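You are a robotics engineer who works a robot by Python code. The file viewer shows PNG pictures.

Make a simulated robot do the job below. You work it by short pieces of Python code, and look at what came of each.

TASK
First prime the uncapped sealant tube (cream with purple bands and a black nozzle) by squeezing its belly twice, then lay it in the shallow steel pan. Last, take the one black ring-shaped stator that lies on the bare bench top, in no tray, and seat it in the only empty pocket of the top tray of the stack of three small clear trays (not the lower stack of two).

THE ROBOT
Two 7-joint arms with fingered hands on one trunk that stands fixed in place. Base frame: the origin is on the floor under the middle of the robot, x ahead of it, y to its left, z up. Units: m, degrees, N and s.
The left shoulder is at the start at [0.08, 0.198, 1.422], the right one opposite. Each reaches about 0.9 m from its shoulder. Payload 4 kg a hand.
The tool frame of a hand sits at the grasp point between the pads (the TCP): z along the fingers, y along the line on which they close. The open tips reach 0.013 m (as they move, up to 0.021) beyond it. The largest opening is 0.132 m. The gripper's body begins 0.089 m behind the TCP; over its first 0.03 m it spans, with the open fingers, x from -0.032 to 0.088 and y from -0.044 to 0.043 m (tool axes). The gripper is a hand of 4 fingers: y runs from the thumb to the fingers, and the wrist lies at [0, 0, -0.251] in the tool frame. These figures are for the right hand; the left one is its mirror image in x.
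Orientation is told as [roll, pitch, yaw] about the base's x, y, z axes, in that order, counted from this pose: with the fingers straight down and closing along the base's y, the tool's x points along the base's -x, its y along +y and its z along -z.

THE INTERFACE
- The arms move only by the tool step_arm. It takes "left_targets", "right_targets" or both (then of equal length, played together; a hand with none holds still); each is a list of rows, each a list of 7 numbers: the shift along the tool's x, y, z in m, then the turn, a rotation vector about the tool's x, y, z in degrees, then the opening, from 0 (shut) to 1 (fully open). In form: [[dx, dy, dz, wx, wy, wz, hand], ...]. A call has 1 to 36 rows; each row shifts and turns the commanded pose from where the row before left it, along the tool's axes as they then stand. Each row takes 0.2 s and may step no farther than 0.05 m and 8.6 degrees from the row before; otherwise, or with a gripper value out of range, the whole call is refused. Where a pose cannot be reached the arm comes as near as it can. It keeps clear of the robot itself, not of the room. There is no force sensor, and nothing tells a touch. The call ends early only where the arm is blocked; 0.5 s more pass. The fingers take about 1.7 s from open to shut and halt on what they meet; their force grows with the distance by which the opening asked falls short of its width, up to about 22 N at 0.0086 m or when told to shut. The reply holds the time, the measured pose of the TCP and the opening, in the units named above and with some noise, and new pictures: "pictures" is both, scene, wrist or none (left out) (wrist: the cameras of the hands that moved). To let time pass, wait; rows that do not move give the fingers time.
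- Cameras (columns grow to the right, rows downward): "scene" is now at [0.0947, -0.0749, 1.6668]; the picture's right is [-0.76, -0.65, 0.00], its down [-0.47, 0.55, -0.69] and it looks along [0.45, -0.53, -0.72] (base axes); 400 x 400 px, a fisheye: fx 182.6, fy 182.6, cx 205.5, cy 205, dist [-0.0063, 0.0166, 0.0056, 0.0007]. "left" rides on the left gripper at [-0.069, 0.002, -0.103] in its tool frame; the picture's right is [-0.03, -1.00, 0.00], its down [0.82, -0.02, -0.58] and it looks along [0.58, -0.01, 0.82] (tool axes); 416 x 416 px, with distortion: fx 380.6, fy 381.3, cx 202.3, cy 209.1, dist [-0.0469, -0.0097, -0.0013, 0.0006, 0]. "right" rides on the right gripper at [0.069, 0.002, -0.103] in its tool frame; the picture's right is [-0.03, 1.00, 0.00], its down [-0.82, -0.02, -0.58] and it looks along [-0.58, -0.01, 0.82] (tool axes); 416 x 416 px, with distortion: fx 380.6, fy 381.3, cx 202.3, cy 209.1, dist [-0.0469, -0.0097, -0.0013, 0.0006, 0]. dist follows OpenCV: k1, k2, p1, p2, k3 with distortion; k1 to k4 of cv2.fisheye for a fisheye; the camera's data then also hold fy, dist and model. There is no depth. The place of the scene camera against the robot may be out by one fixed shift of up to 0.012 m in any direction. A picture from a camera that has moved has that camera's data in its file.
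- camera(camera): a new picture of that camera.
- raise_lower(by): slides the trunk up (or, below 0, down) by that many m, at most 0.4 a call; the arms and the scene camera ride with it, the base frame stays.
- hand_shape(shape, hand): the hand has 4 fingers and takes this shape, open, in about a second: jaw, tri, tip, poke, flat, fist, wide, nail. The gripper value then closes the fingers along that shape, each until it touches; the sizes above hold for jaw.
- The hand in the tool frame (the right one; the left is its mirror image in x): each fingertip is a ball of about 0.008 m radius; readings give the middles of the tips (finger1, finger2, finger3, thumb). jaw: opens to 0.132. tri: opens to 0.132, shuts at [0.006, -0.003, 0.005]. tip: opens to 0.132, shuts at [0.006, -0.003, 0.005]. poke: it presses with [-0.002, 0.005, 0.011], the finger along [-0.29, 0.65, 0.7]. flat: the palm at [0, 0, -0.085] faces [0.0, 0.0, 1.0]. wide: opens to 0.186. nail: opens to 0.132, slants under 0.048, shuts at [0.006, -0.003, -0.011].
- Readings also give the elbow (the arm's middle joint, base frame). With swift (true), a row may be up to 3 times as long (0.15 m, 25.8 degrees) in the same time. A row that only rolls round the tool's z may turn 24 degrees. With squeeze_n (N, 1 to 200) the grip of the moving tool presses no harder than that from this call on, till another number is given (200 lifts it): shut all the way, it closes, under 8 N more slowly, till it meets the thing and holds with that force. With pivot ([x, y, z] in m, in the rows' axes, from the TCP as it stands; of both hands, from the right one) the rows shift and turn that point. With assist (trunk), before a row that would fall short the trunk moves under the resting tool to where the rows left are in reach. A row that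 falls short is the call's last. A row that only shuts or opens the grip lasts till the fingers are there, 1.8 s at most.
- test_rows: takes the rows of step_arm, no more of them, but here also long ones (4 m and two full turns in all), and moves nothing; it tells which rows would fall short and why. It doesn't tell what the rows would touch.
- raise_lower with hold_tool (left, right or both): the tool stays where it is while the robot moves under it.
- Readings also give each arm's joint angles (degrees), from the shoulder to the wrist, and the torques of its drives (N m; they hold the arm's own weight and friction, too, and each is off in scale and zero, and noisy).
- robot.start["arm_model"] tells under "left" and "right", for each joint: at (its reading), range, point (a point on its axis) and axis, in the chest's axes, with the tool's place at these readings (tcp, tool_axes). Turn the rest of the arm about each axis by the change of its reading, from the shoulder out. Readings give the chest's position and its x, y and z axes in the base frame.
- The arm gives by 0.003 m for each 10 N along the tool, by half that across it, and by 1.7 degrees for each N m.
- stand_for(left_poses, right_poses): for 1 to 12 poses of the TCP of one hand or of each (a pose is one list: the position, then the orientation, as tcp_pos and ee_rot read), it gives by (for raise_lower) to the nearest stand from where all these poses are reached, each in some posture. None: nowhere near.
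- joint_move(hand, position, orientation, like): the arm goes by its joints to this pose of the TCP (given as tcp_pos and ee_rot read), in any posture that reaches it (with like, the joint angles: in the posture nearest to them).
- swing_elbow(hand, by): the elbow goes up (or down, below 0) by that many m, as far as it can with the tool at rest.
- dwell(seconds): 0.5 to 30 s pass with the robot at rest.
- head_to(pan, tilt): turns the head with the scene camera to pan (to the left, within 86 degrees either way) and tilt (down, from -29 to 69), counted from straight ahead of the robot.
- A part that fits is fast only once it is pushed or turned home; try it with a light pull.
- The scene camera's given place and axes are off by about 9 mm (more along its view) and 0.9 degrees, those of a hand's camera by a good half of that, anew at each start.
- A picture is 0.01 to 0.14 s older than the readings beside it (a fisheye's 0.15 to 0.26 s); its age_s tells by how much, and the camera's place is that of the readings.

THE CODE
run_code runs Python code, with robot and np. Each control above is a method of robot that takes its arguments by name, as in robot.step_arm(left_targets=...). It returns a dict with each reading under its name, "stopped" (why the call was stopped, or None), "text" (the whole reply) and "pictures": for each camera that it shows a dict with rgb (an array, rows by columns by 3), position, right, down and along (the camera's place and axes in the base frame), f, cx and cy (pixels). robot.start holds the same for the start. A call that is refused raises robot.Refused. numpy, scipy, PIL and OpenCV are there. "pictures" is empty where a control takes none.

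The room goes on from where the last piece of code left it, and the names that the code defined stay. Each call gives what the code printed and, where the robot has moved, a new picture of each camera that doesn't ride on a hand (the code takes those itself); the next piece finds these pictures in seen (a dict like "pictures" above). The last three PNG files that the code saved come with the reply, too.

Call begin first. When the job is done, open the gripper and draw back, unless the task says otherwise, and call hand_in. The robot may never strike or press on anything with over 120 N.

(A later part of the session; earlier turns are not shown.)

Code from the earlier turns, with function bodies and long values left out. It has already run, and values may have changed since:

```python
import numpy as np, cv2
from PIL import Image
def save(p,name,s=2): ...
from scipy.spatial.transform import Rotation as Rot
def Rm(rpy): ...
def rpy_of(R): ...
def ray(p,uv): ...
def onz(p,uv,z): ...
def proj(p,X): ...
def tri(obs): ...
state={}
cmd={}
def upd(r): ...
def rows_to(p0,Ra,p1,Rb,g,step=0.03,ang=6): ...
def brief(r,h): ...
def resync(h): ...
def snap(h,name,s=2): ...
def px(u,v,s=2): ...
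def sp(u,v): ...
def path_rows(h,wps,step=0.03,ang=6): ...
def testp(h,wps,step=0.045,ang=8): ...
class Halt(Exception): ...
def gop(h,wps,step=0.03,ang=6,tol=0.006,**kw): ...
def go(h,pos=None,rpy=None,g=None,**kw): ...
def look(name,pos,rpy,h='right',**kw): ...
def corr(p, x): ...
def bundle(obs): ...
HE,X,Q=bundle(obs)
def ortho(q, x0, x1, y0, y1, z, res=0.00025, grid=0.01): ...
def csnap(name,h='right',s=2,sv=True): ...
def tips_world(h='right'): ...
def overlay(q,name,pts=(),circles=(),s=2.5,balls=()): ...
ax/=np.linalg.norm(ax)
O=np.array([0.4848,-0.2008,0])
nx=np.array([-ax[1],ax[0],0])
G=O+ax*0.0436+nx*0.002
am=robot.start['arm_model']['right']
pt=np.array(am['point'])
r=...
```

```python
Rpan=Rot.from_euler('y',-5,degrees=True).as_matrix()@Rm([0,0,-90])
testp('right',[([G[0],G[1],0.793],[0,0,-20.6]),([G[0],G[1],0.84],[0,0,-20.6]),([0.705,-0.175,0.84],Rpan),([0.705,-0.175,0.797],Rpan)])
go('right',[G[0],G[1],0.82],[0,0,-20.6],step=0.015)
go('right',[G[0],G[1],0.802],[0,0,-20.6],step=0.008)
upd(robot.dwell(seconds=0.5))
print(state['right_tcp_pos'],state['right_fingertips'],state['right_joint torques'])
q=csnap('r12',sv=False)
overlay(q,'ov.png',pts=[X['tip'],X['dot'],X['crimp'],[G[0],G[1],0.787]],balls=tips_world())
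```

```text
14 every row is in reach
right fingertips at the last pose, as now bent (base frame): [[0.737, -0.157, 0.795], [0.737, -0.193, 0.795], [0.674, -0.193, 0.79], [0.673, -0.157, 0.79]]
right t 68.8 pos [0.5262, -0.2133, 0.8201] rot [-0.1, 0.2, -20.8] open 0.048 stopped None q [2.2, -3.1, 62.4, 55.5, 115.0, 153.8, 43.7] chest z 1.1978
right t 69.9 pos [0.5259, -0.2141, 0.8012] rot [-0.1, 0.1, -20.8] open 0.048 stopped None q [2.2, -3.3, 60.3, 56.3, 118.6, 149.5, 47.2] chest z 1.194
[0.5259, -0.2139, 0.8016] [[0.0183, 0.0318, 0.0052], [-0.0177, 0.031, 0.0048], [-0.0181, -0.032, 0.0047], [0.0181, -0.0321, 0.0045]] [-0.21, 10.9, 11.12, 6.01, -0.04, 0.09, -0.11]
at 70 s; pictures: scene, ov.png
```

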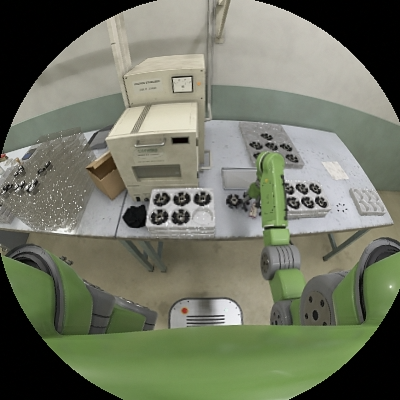

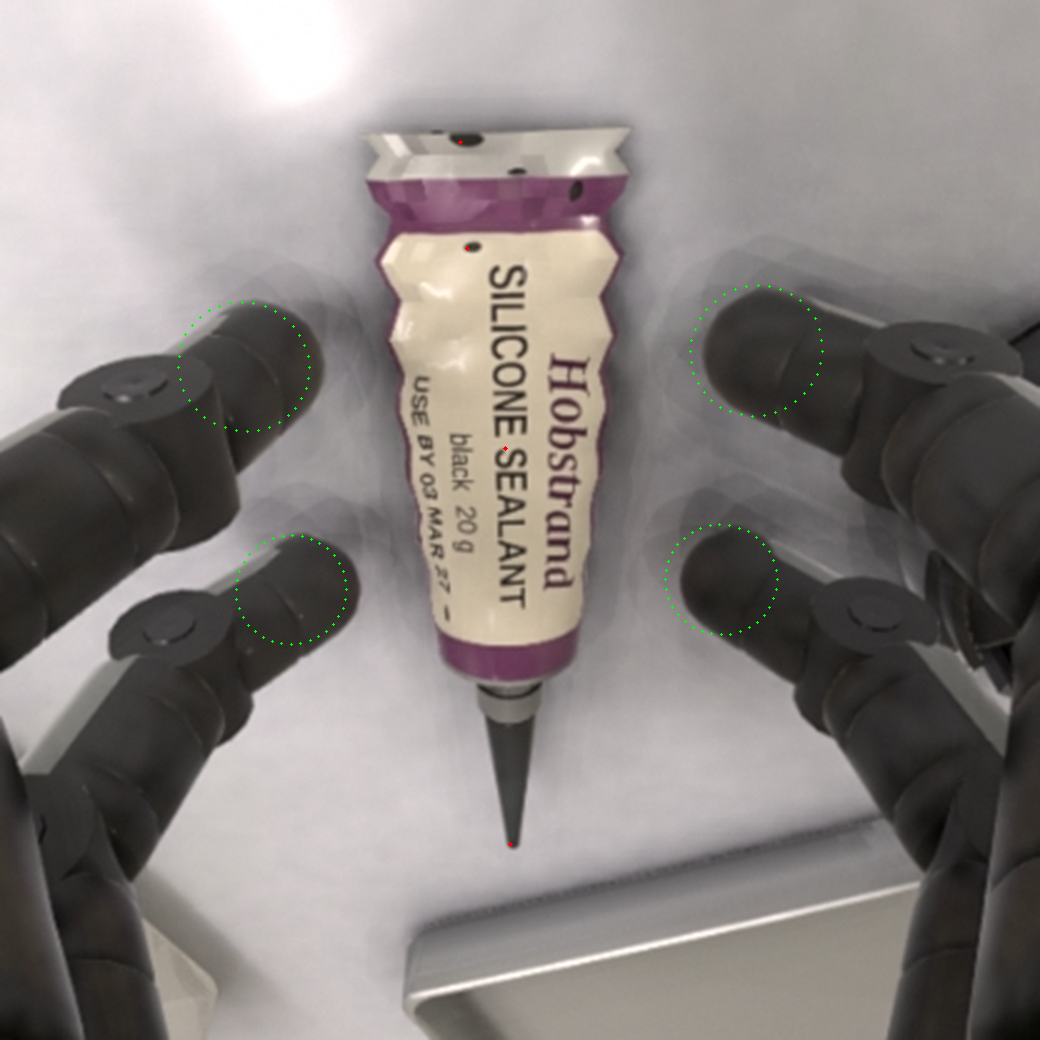

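```python
G2=G-nx*0.001
go('right',[G2[0],G2[1],0.802],g=0.32)
for z in (0.798,0.796,0.7945,0.793,0.7915):
    r=go('right',[G2[0],G2[1],z]); r=upd(robot.dwell(seconds=0.5))
    print('   ',z,r['right_tcp_pos'],r['right_ee_rot'],r['right_fingertips'],r['right_joint torques'])
    if r['right_tcp_pos'][2]-z>0.0015: break
q=csnap('r13',sv=False)
overlay(q,'ov.png',pts=[X['tip'],X['dot'],X['crimp'],[G[0],G[1],0.787]],balls=tips_world())
```

```text
right t 71.0 pos [0.5264, -0.2148, 0.8011] rot [0.0, 0.1, -20.8] open 0.0395 stopped None q [2.3, -3.4, 60.4, 56.3, 118.6, 149.6, 47.0] chest z 1.194
right t 71.7 pos [0.5261, -0.214, 0.7972] rot [0.0, 0.1, -20.8] open 0.0432 stopped None q [2.3, -3.3, 59.6, 56.8, 119.1, 148.9, 47.6] chest z 1.194
    0.798 [0.526, -0.2141, 0.7972] [0.0, 0.1, -20.8] [[0.0176, 0.0284, 0.0051], [-0.0172, 0.0284, 0.0051], [-0.0179, -0.029, 0.0043], [0.0176, -0.0289, 0.0044]] [-0.08, 10.31, 11.17, 6.08, -0.01, 0.03, -0.13]
right t 72.7 pos [0.5258, -0.2151, 0.796] rot [0.0, 0.1, -20.8] open 0.0432 stopped None q [2.3, -3.3, 59.1, 57.2, 119.5, 148.5, 47.9] chest z 1.194
    0.796 [0.5258, -0.2152, 0.796] [0.0, 0.1, -20.8] [[0.0176, 0.0284, 0.0051], [-0.0172, 0.0284, 0.0051], [-0.0179, -0.029, 0.0043], [0.0176, -0.0289, 0.0044]] [0.12, 10.62, 11.28, 5.76, 0.02, 0.03, -0.1]
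right t 73.9 pos [0.5265, -0.2152, 0.7935] rot [-0.1, 0.0, -20.9] open 0.0433 stopped None q [2.2, -3.0, 58.6, 57.2, 119.7, 148.2, 48.2] chest z 1.194
    0.7945 [0.5264, -0.2155, 0.7935] [0.0, 0.0, -20.9] [[0.0176, 0.0284, 0.0051], [-0.0172, 0.0284, 0.0051], [-0.0179, -0.029, 0.0043], [0.0176, -0.0289, 0.0044]] [0.2, 9.62, 10.55, 5.89, -0.05, 0.05, -0.14]
right t 74.7 pos [0.5264, -0.2155, 0.7934] rot [0.0, 0.0, -20.9] open 0.0433 stopped None q [2.3, -3.1, 58.6, 57.3, 119.7, 148.2, 48.2] chest z 1.194
    0.793 [0.5263, -0.2156, 0.7934] [0.0, 0.0, -20.9] [[0.0176, 0.0284, 0.0051], [-0.0172, 0.0284, 0.0051], [-0.0179, -0.029, 0.0043], [0.0176, -0.0289, 0.0044]] [0.38, 9.21, 9.47, 5.23, -0.11, -0.09, -0.12]
right t 75.7 pos [0.5265, -0.2151, 0.7937] rot [0.0, -0.2, -20.7] open 0.0429 stopped None q [2.2, -3.1, 58.3, 57.7, 119.9, 147.9, 48.5] chest z 1.1952
    0.7915 [0.5266, -0.2149, 0.7933] [0.1, -0.2, -20.7] [[0.0176, 0.0284, 0.0051], [-0.0187, 0.0282, 0.0055], [-0.0179, -0.029, 0.0043], [0.0176, -0.0289, 0.0044]] [0.02, 8.38, 8.2, 3.8, -0.17, 0.05, -0.13]
at 76 s; pictures: scene, ov.png
```

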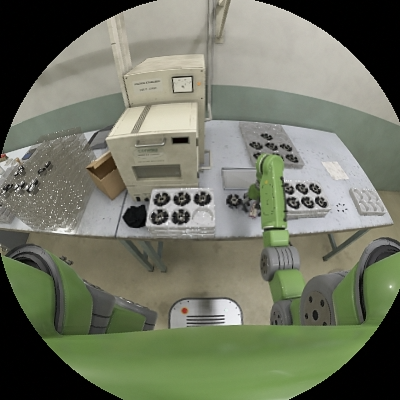

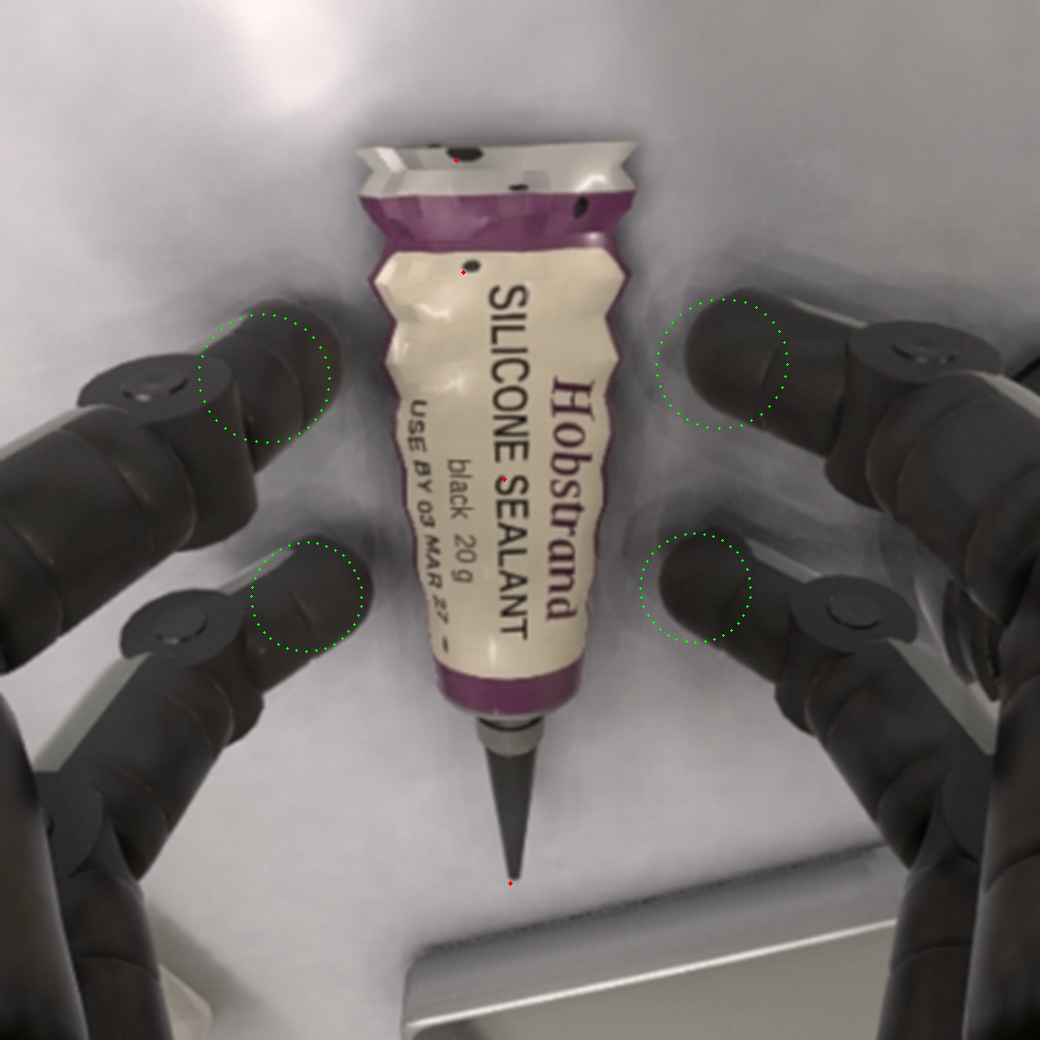

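```python
go('right',[G2[0],G2[1],0.7955])
def grip(g,n=1,h='right',**kw):
    r=robot.step_arm(**{h+'_targets':[[0,0,0,0,0,0,float(g)]]*n},**kw); upd(r); cmd[h][2]=g
    print('t',r['time_s'],'open',r[h+'_opening'],r[h+'_tcp_pos'],r[h+'_fingertips'],r[h+'_joint torques'],r['stopped']); return r
grip(0.0,4,squeeze_n=2)
grip(0.0,4,squeeze_n=2)
a=csnap('g1',sv=False)
grip(0.0,4,squeeze_n=200)
r=grip(0.0,3)
b=csnap('g2',sv=False)
Image.fromarray(np.hstack([a['rgb'],b['rgb']])).resize((1664,832),Image.LANCZOS).save('ov.png')
print(r['text'])
```

```text
right t 76.9 pos [0.5251, -0.2136, 0.7962] rot [0.0, 0.1, -20.8] open 0.0432 stopped None q [2.3, -3.2, 59.0, 57.2, 119.4, 148.6, 47.9] chest z 1.1948
t 78.6 open 0.0239 [0.525, -0.2135, 0.7966] [[0.0177, 0.0201, 0.0051], [-0.0179, 0.0202, 0.0043], [-0.0177, -0.0184, 0.0047], [0.0184, -0.0192, 0.0046]] [-0.07, 10.37, 10.45, 5.59, 0.04, 0.08, -0.09] None
t 79.7 open 0.0239 [0.525, -0.2134, 0.7966] [[0.0177, 0.0201, 0.0051], [-0.0179, 0.0202, 0.0043], [-0.0178, -0.0197, 0.0054], [0.0184, -0.0192, 0.0046]] [-0.33, 10.15, 10.55, 6.07, 0.02, 0.06, -0.11] None
t 80.8 open 0.0228 [0.5261, -0.214, 0.797] [[0.0176, 0.0172, 0.004], [-0.0182, 0.0186, 0.0054], [-0.0188, -0.0182, 0.0051], [0.0185, -0.0145, 0.0032]] [0.07, 9.76, 9.74, 5.76, -0.16, -0.09, -0.08] None
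t 81.5 open 0.0227 [0.5261, -0.214, 0.797] [[0.0176, 0.0172, 0.004], [-0.0182, 0.0186, 0.0054], [-0.0188, -0.0182, 0.0051], [0.0185, -0.0145, 0.0032]] [0.22, 9.35, 10.27, 5.52, -0.23, -0.14, -0.14] None
time_s: 81.5
left_tcp_pos: [0.1992, 0.6187, 0.7894]
left_ee_rot: [-0.4, -24.6, 72.0]
left_opening: 0.1318
left_shape: jaw
left_fingertips: [[-0.018, 0.0741, 0.0053], [0.0173, 0.0737, 0.0052], [0.018, -0.0743, 0.0049], [-0.0181, -0.074, 0.0055]]
left_joint angles: [75.3, -11.5, 31.1, 103.2, 139.9, 121.5, -134.4]
left_joint torques: [-1.78, 7.34, 8.87, 6.9, 0.06, -0.17, 0.07]
left_elbow: [0.0914, 0.2529, 0.8822]
right_tcp_pos: [0.5261, -0.214, 0.797]
right_ee_rot: [0.0, 0.2, -20.9]
right_opening: 0.0227
right_shape: jaw
right_fingertips: [[0.0176, 0.0172, 0.004], [-0.0182, 0.0186, 0.0054], [-0.0188, -0.0182, 0.0051], [0.0185, -0.0145, 0.0032]]
right_joint angles: [2.3, -3.0, 59.2, 56.8, 119.2, 148.9, 47.7]
right_joint torques: [0.22, 9.35, 10.27, 5.52, -0.23, -0.14, -0.14]
right_elbow: [0.23, -0.2041, 0.9638]
right joints allow a turn about the tool's z of: [130.0, -240.0]
trunk travel left (down, up): [-0.604, 0.236]
chest position: [0.0023, -0.0, 1.1949]
chest axes: [[1.0, 0.0, -0.0013], [0.0, 1.0, -0.0009], [0.0013, 0.0009, 1.0]]
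head pan, tilt: [0.0, 55.0]
at 82 s; pictures: scene, ov.png
```

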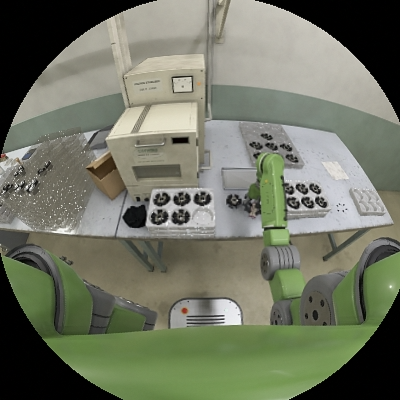

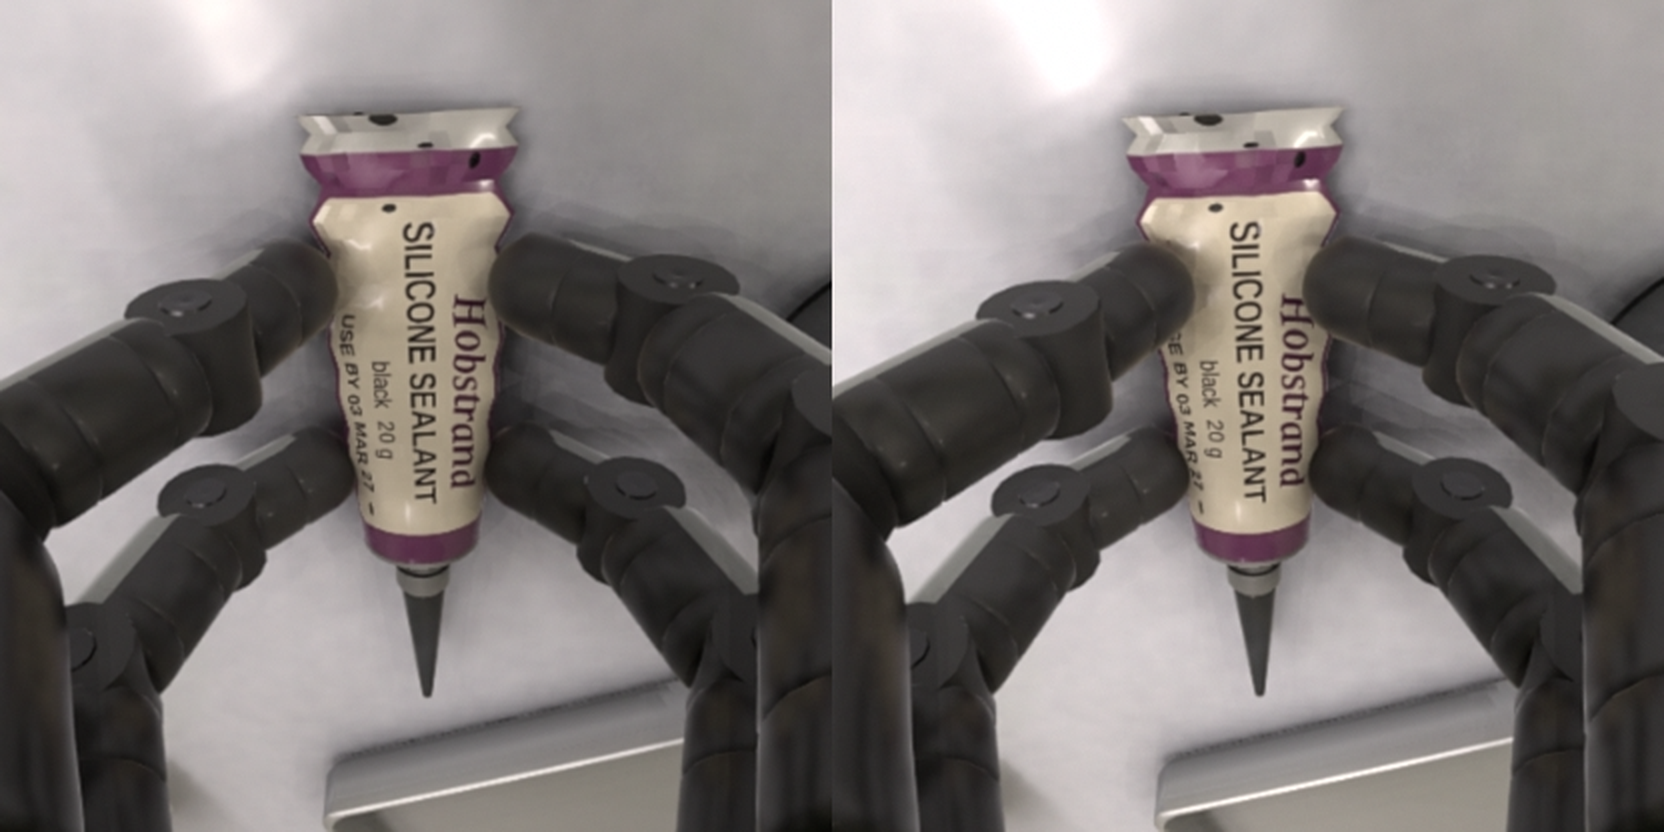

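```python
def crop(q,x0,x1,y0,y1,s): return np.array(Image.fromarray(q['rgb'][y0:y1,x0:x1]).resize(((x1-x0)*s,(y1-y0)*s),Image.BICUBIC))
def gam(im,g=0.7): return (255*(im/255.)**g).astype(np.uint8)
Image.fromarray(np.hstack([gam(crop(Q[n],135,280,45,360,4)) for n in ('r13','g1','g2')])).save('ov.png')
```

```text
at 82 s; pictures: ov.png
```

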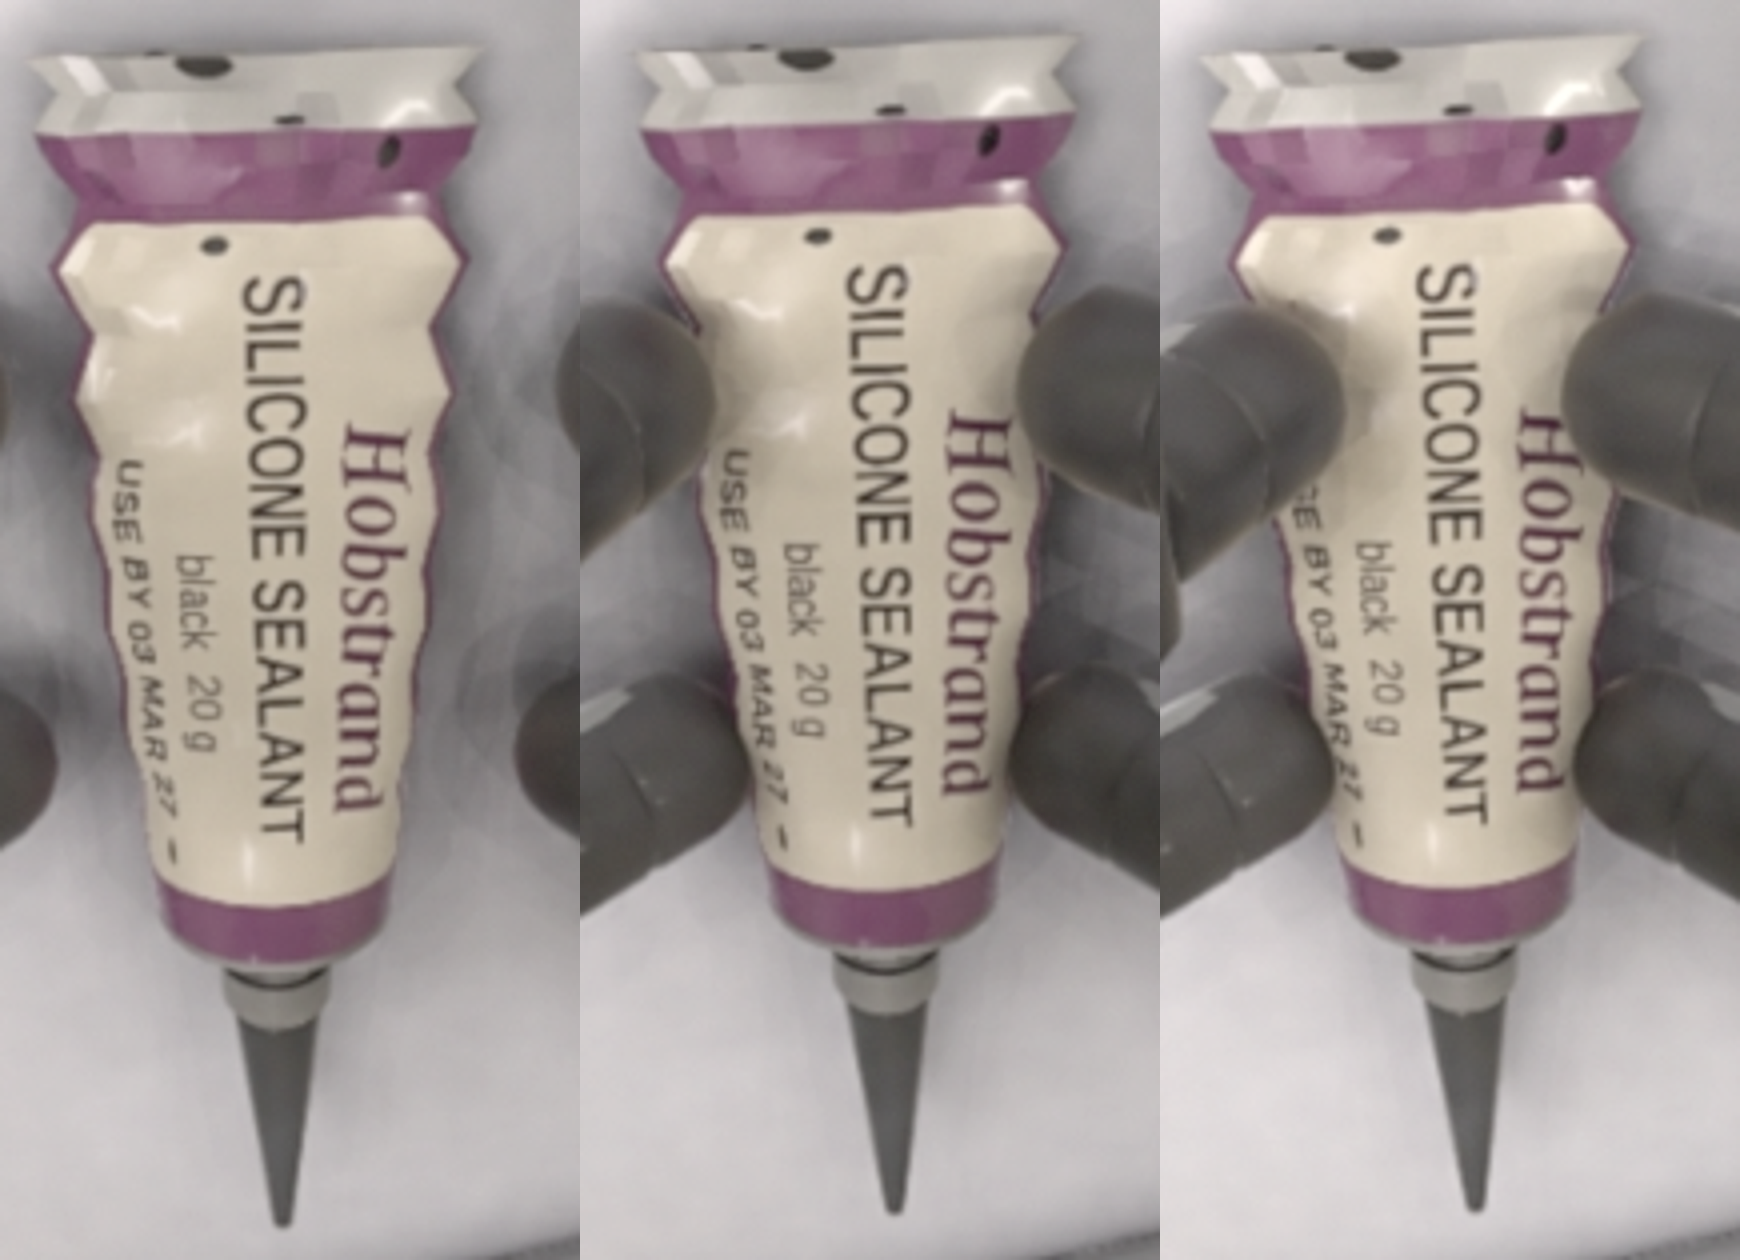

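```python
seq=['g2']
for f in (15,10,6,3,1):
    print(f,end=' '); grip(0.0,3,squeeze_n=f); csnap('d%d'%f,sv=False); seq.append('d%d'%f)
def track(ref,im,box,pad=25):
    x0,x1,y0,y1=box;s=4
    def pre(a): 
        g=cv2.cvtColor(a,cv2.COLOR_RGB2GRAY).astype(np.float32); return cv2.resize(np.log(g+10),None,fx=s,fy=s,interpolation=cv2.INTER_CUBIC)
    A=pre(ref)[y0*s:y1*s,x0*s:x1*s];B=pre(im)[(y0-pad)*s:(y1+pad)*s,(x0-pad)*s:(x1+pad)*s]
    m=cv2.matchTemplate(B,A,cv2.TM_CCOEFF_NORMED);_,v,_,l=cv2.minMaxLoc(m)
    return (l[0]/s-pad,l[1]/s-pad,round(v,2))
boxes=dict(text1=(195,222,108,165),text2=(198,224,190,255),crimp=(170,250,50,95),noz=(195,232,285,352),RL=(125,155,115,175),RR=(258,300,112,170),FL=(125,162,208,255),FR=(252,290,205,255))
for n in ['g1']+seq:
    print(n,{k:track(Q['g1']['rgb'],Q[n]['rgb'],b)[:2] for k,b in boxes.items()})
Image.fromarray(np.vstack([np.hstack([gam(crop(Q[n],110,305,45,300,3)) for n in ss]) for ss in (seq[:3],seq[3:])])).save('ov.png')
```

```text
15 t 82.4 open 0.0223 [0.5261, -0.214, 0.797] [[0.0176, 0.0172, 0.004], [-0.0182, 0.0186, 0.0054], [-0.0188, -0.0182, 0.0051], [0.0185, -0.0145, 0.0032]] [-0.16, 9.44, 10.05, 5.39, -0.24, -0.15, -0.15] None
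10 t 83.1 open 0.0216 [0.5261, -0.214, 0.7971] [[0.0176, 0.0172, 0.004], [-0.0182, 0.0186, 0.0054], [-0.0188, -0.0182, 0.0051], [0.0184, -0.0151, 0.0039]] [0.15, 9.69, 10.0, 5.2, -0.21, -0.14, -0.12] None
6 t 84.1 open 0.0216 [0.5261, -0.214, 0.7971] [[0.0176, 0.0172, 0.004], [-0.0182, 0.0186, 0.0054], [-0.0188, -0.0182, 0.0051], [0.0184, -0.0151, 0.0039]] [0.06, 9.13, 10.14, 5.68, -0.18, -0.15, -0.1] None
3 t 85.2 open 0.0223 [0.5261, -0.2141, 0.7971] [[0.0176, 0.0172, 0.004], [-0.0182, 0.0186, 0.0054], [-0.0188, -0.0182, 0.0051], [0.0176, -0.0163, 0.0036]] [0.44, 9.14, 10.15, 5.22, -0.1, -0.1, -0.11] None
1 t 85.9 open 0.0233 [0.5261, -0.2144, 0.7969] [[0.0179, 0.0181, 0.004], [-0.018, 0.0203, 0.0052], [-0.018, -0.0185, 0.0046], [0.0179, -0.0175, 0.0038]] [-0.22, 9.13, 10.3, 5.64, 0.03, -0.04, -0.14] None
g1 {'text1': (0.0, 0.0), 'text2': (0.0, 0.0), 'crimp': (0.0, 0.0), 'noz': (0.0, 0.0), 'RL': (0.0, 0.0), 'RR': (0.0, 0.0), 'FL': (0.0, 0.0), 'FR': (0.0, 0.0)}
g2 {'text1': (-2.5, -0.25), 'text2': (-1.75, -0.5), 'crimp': (-3.25, 0.0), 'noz': (0.0, -0.5), 'RL': (10.0, 2.75), 'RR': (-7.75, 1.25), 'FL': (1.75, 0.5), 'FR': (-3.75, 0.75)}
d15 {'text1': (-2.5, -0.25), 'text2': (-1.5, -0.75), 'crimp': (-3.25, 0.0), 'noz': (0.0, -0.75), 'RL': (10.0, 2.75), 'RR': (-7.5, 1.25), 'FL': (2.0, 0.5), 'FR': (-3.75, 0.75)}
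d10 {'text1': (-2.75, -0.5), 'text2': (-2.0, -0.75), 'crimp': (-3.5, -0.25), 'noz': (-0.25, -0.75), 'RL': (10.5, 2.0), 'RR': (-8.0, 1.25), 'FL': (1.75, 0.75), 'FR': (-3.5, 1.0)}
d6 {'text1': (-2.75, -0.5), 'text2': (-2.0, -0.75), 'crimp': (-3.5, -0.25), 'noz': (-0.25, -0.75), 'RL': (10.5, 2.0), 'RR': (-8.0, 1.25), 'FL': (1.75, 0.5), 'FR': (-3.5, 1.0)}
d3 {'text1': (-2.5, -0.25), 'text2': (-1.5, -0.75), 'crimp': (-3.5, 0.0), 'noz': (0.5, -0.75), 'RL': (8.75, 2.25), 'RR': (-7.5, 1.25), 'FL': (1.0, 0.25), 'FR': (-2.0, 0.5)}
d1 {'text1': (-1.75, -0.5), 'text2': (-0.75, -1.0), 'crimp': (-2.75, -0.25), 'noz': (1.0, -0.75), 'RL': (4.75, 0.75), 'RR': (-5.75, 1.5), 'FL': (0.25, 0.25), 'FR': (-0.5, 0.5)}
at 86 s; pictures: scene, ov.png
```

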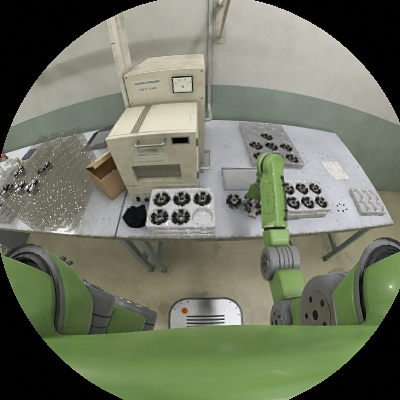

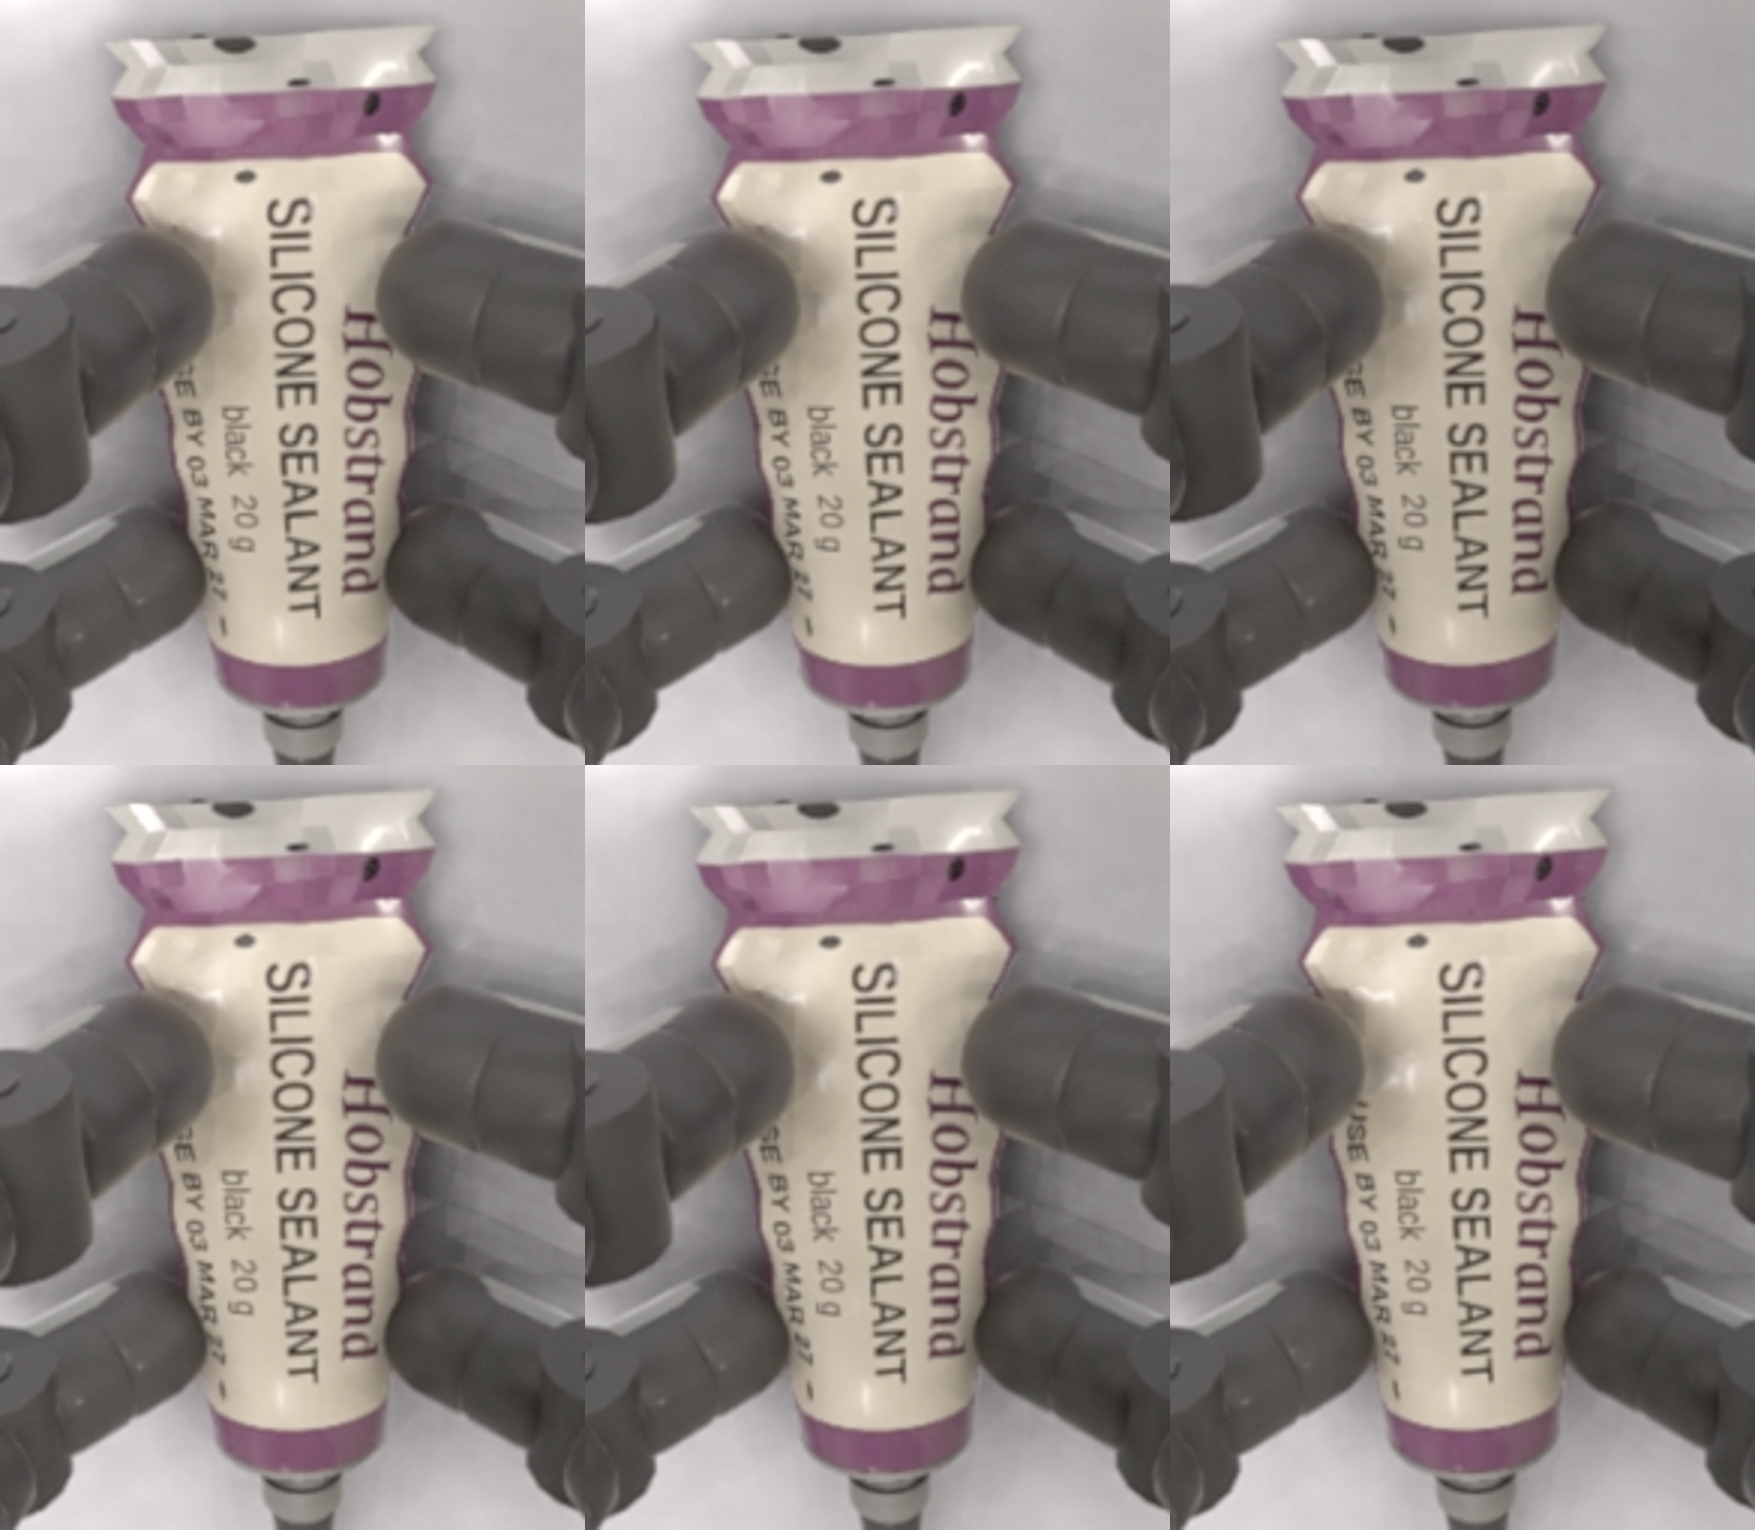

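```python
grip(0.32,3,squeeze_n=2)
csnap('e1',sv=False)
print({k:track(Q['r13']['rgb'],Q['e1']['rgb'],b)[:2] for k,b in boxes.items()})
def diffim(a,b):
    A=cv2.GaussianBlur(a.astype(np.float32),(0,0),0.8);B=cv2.GaussianBlur(b.astype(np.float32),(0,0),0.8)
    B*=A.mean((0,1))/B.mean((0,1))
    return np.clip(128+(B-A)*4,0,255).astype(np.uint8)
ims=[diffim(Q[a]['rgb'],Q[b]['rgb']) for a,b in (('g2','d15'),('d15','d10'),('d10','d6'),('d6','d3'),('d3','d1'))]+[Q['e1']['rgb']]
Image.fromarray(np.vstack([np.hstack(ims[:3]),np.hstack(ims[3:])])).resize((1872,1248),Image.BICUBIC).save('ov.png')
```

```text
t 87.3 open 0.0432 [0.5267, -0.2145, 0.7956] [[0.0182, 0.0288, 0.0044], [-0.0177, 0.0289, 0.0052], [-0.0181, -0.0292, 0.0045], [0.018, -0.0291, 0.0048]] [0.01, 10.4, 11.32, 5.96, 0.01, 0.04, -0.18] None
{'text1': (4.25, -2.5), 'text2': (6.0, -3.0), 'crimp': (2.25, -2.0), 'noz': (8.75, -3.25), 'RL': (3.0, -2.5), 'RR': (-0.25, 0.25), 'FL': (0.5, 0.0), 'FR': (1.0, 0.0)}
at 87 s; pictures: scene, ov.png
```

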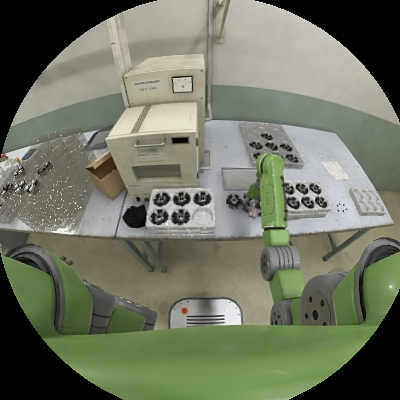

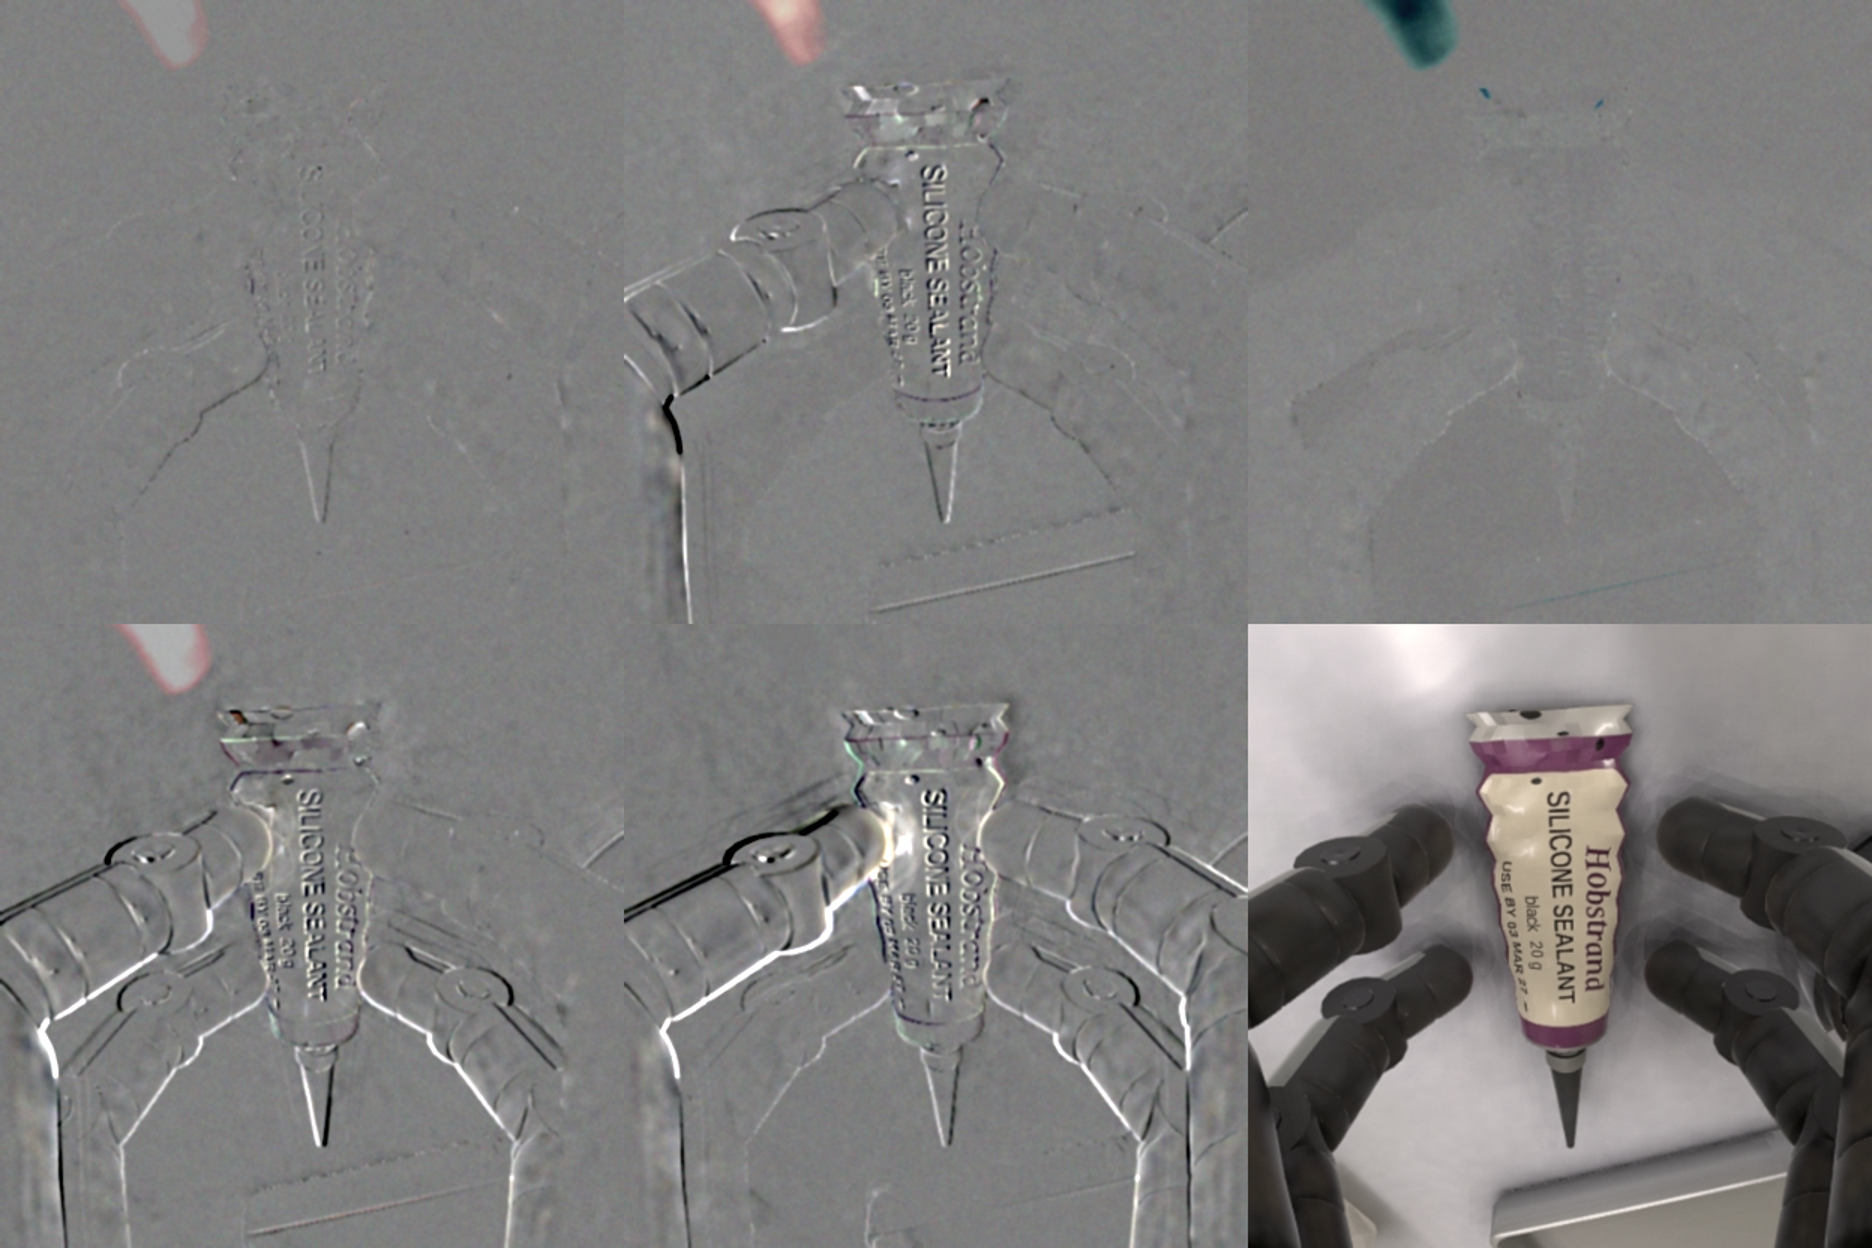

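```python
go('right',[G2[0],G2[1],0.84],step=0.015)
SC=(X['S1']+X['S2'])/2; print(SC)
rows=[]
for z in (0.783,0.797):
    rows.append(np.hstack([gam(ortho(Q[v],SC[0]-0.05,SC[0]+0.05,SC[1]-0.05,SC[1]+0.05,z,res=0.00022),0.55) for v in ('r7','r8','r9','r10')]))
Image.fromarray(np.vstack(rows)).save('o.png')
Image.fromarray(np.hstack([gam(crop(Q['r7'],140,250,180,290,7),0.5),gam(crop(Q['r8'],245,360,135,245,7),0.5)])).save('o2.png')
```

```text
right t 88.4 pos [0.5254, -0.2142, 0.8398] rot [0.0, 0.0, -20.7] open 0.0432 stopped None q [2.2, -5.5, 71.8, 48.4, 115.7, 153.0, 44.3] chest z 1.198
[ 0.57087006 -0.1301735   0.79986532]
at 88 s; pictures: scene, o.png, o2.png
```

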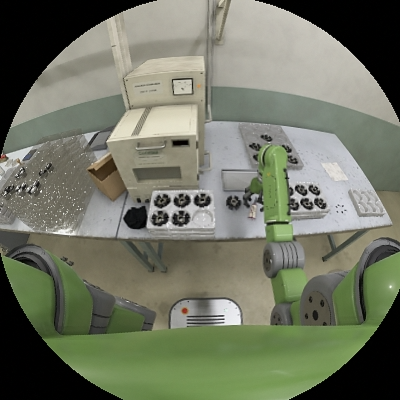

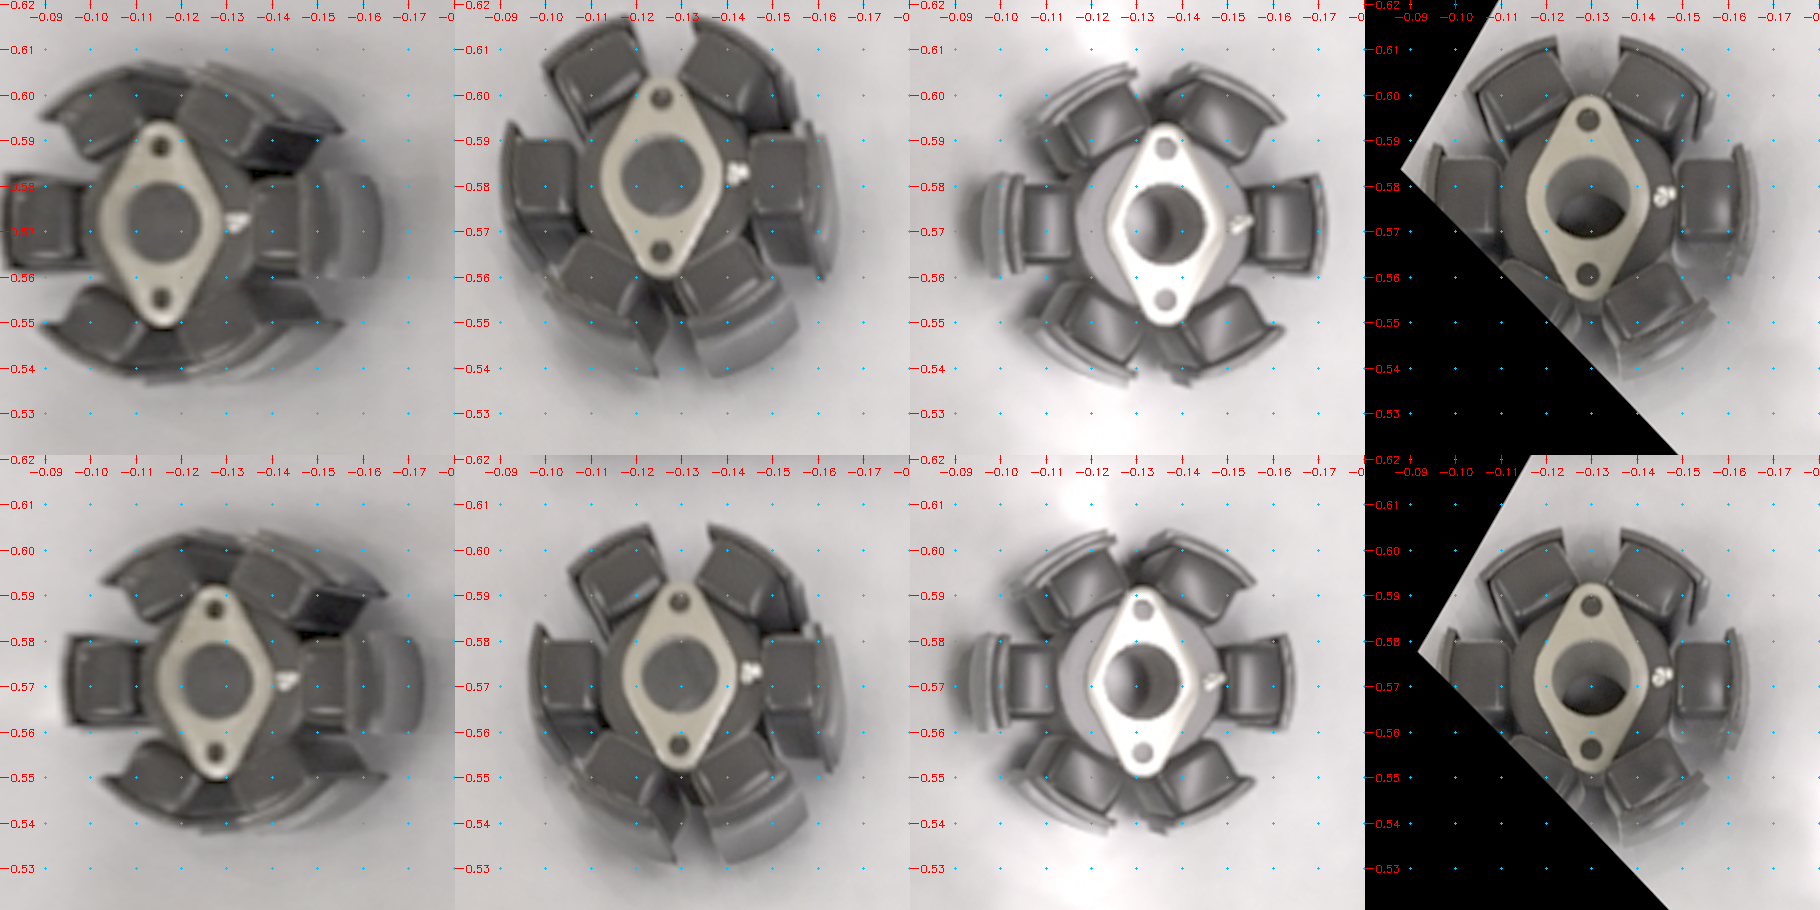

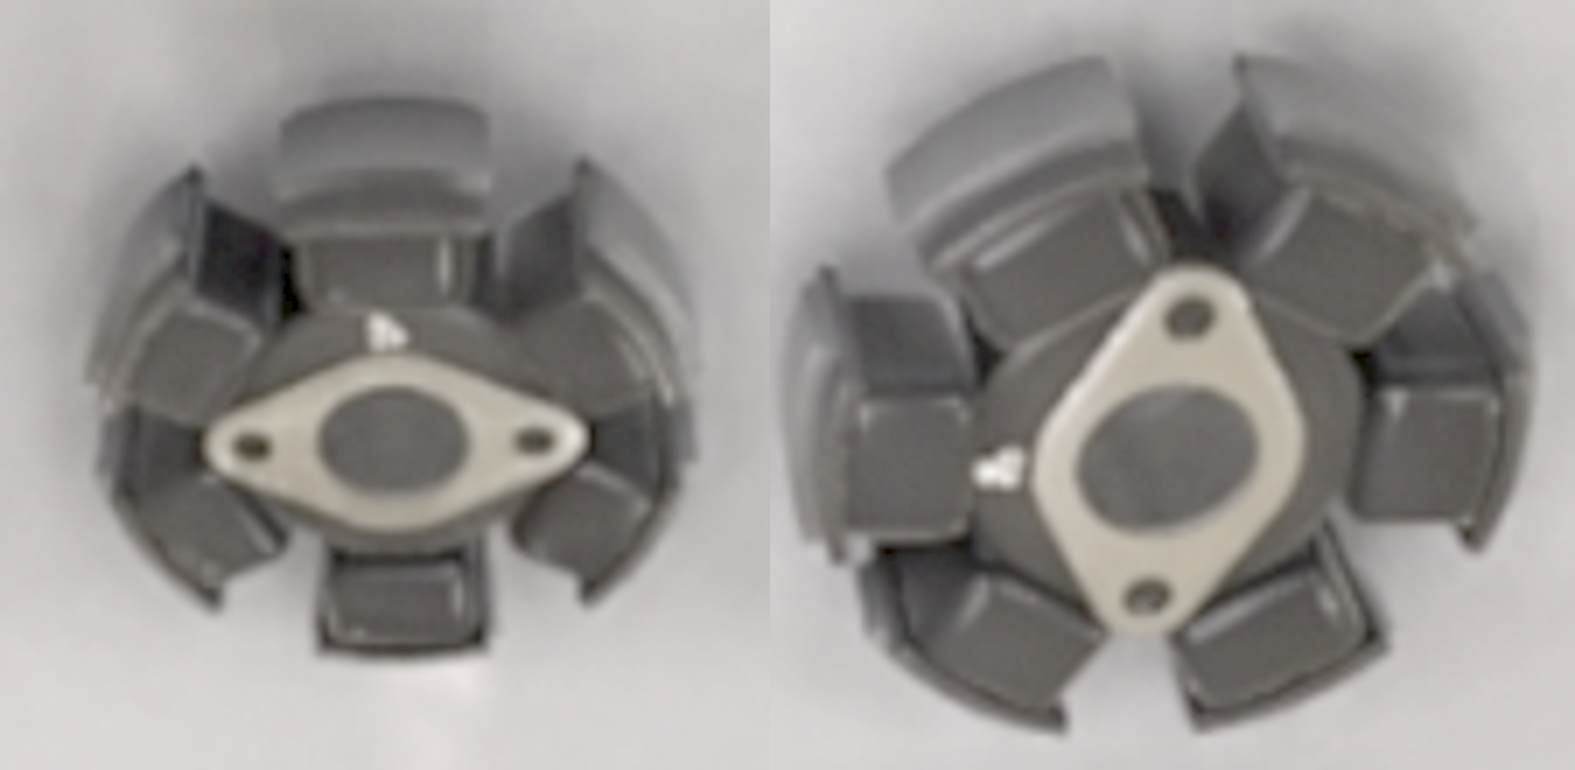

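```python
go('right',[SC[0],SC[1],0.84],[0,0,-30],g=0.58)
go('right',[SC[0],SC[1],0.812],step=0.012)
upd(robot.dwell(seconds=0.5))
q=csnap('s0',sv=False)
overlay(q,'ov.png',pts=[X['S1'],X['S2']],balls=tips_world(),circles=[([SC[0],SC[1],0.794],0.034)])
print(state['right_fingertips'])
```

```text
right t 89.8 pos [0.5697, -0.1267, 0.8389] rot [-0.2, -0.2, -29.9] open 0.0752 stopped None q [-8.1, 9.6, 61.0, 42.6, 118.9, 148.9, 67.1] chest z 1.1919
right t 90.9 pos [0.5709, -0.1297, 0.8115] rot [-0.1, -0.2, -29.9] open 0.0752 stopped None q [-8.0, 9.6, 55.1, 46.3, 122.8, 144.1, 70.7] chest z 1.1919
[[0.0185, 0.0453, 0.0048], [-0.0181, 0.0464, 0.005], [-0.0189, -0.0458, 0.0047], [0.0178, -0.0455, 0.0046]]
at 91 s; pictures: scene, ov.png
```

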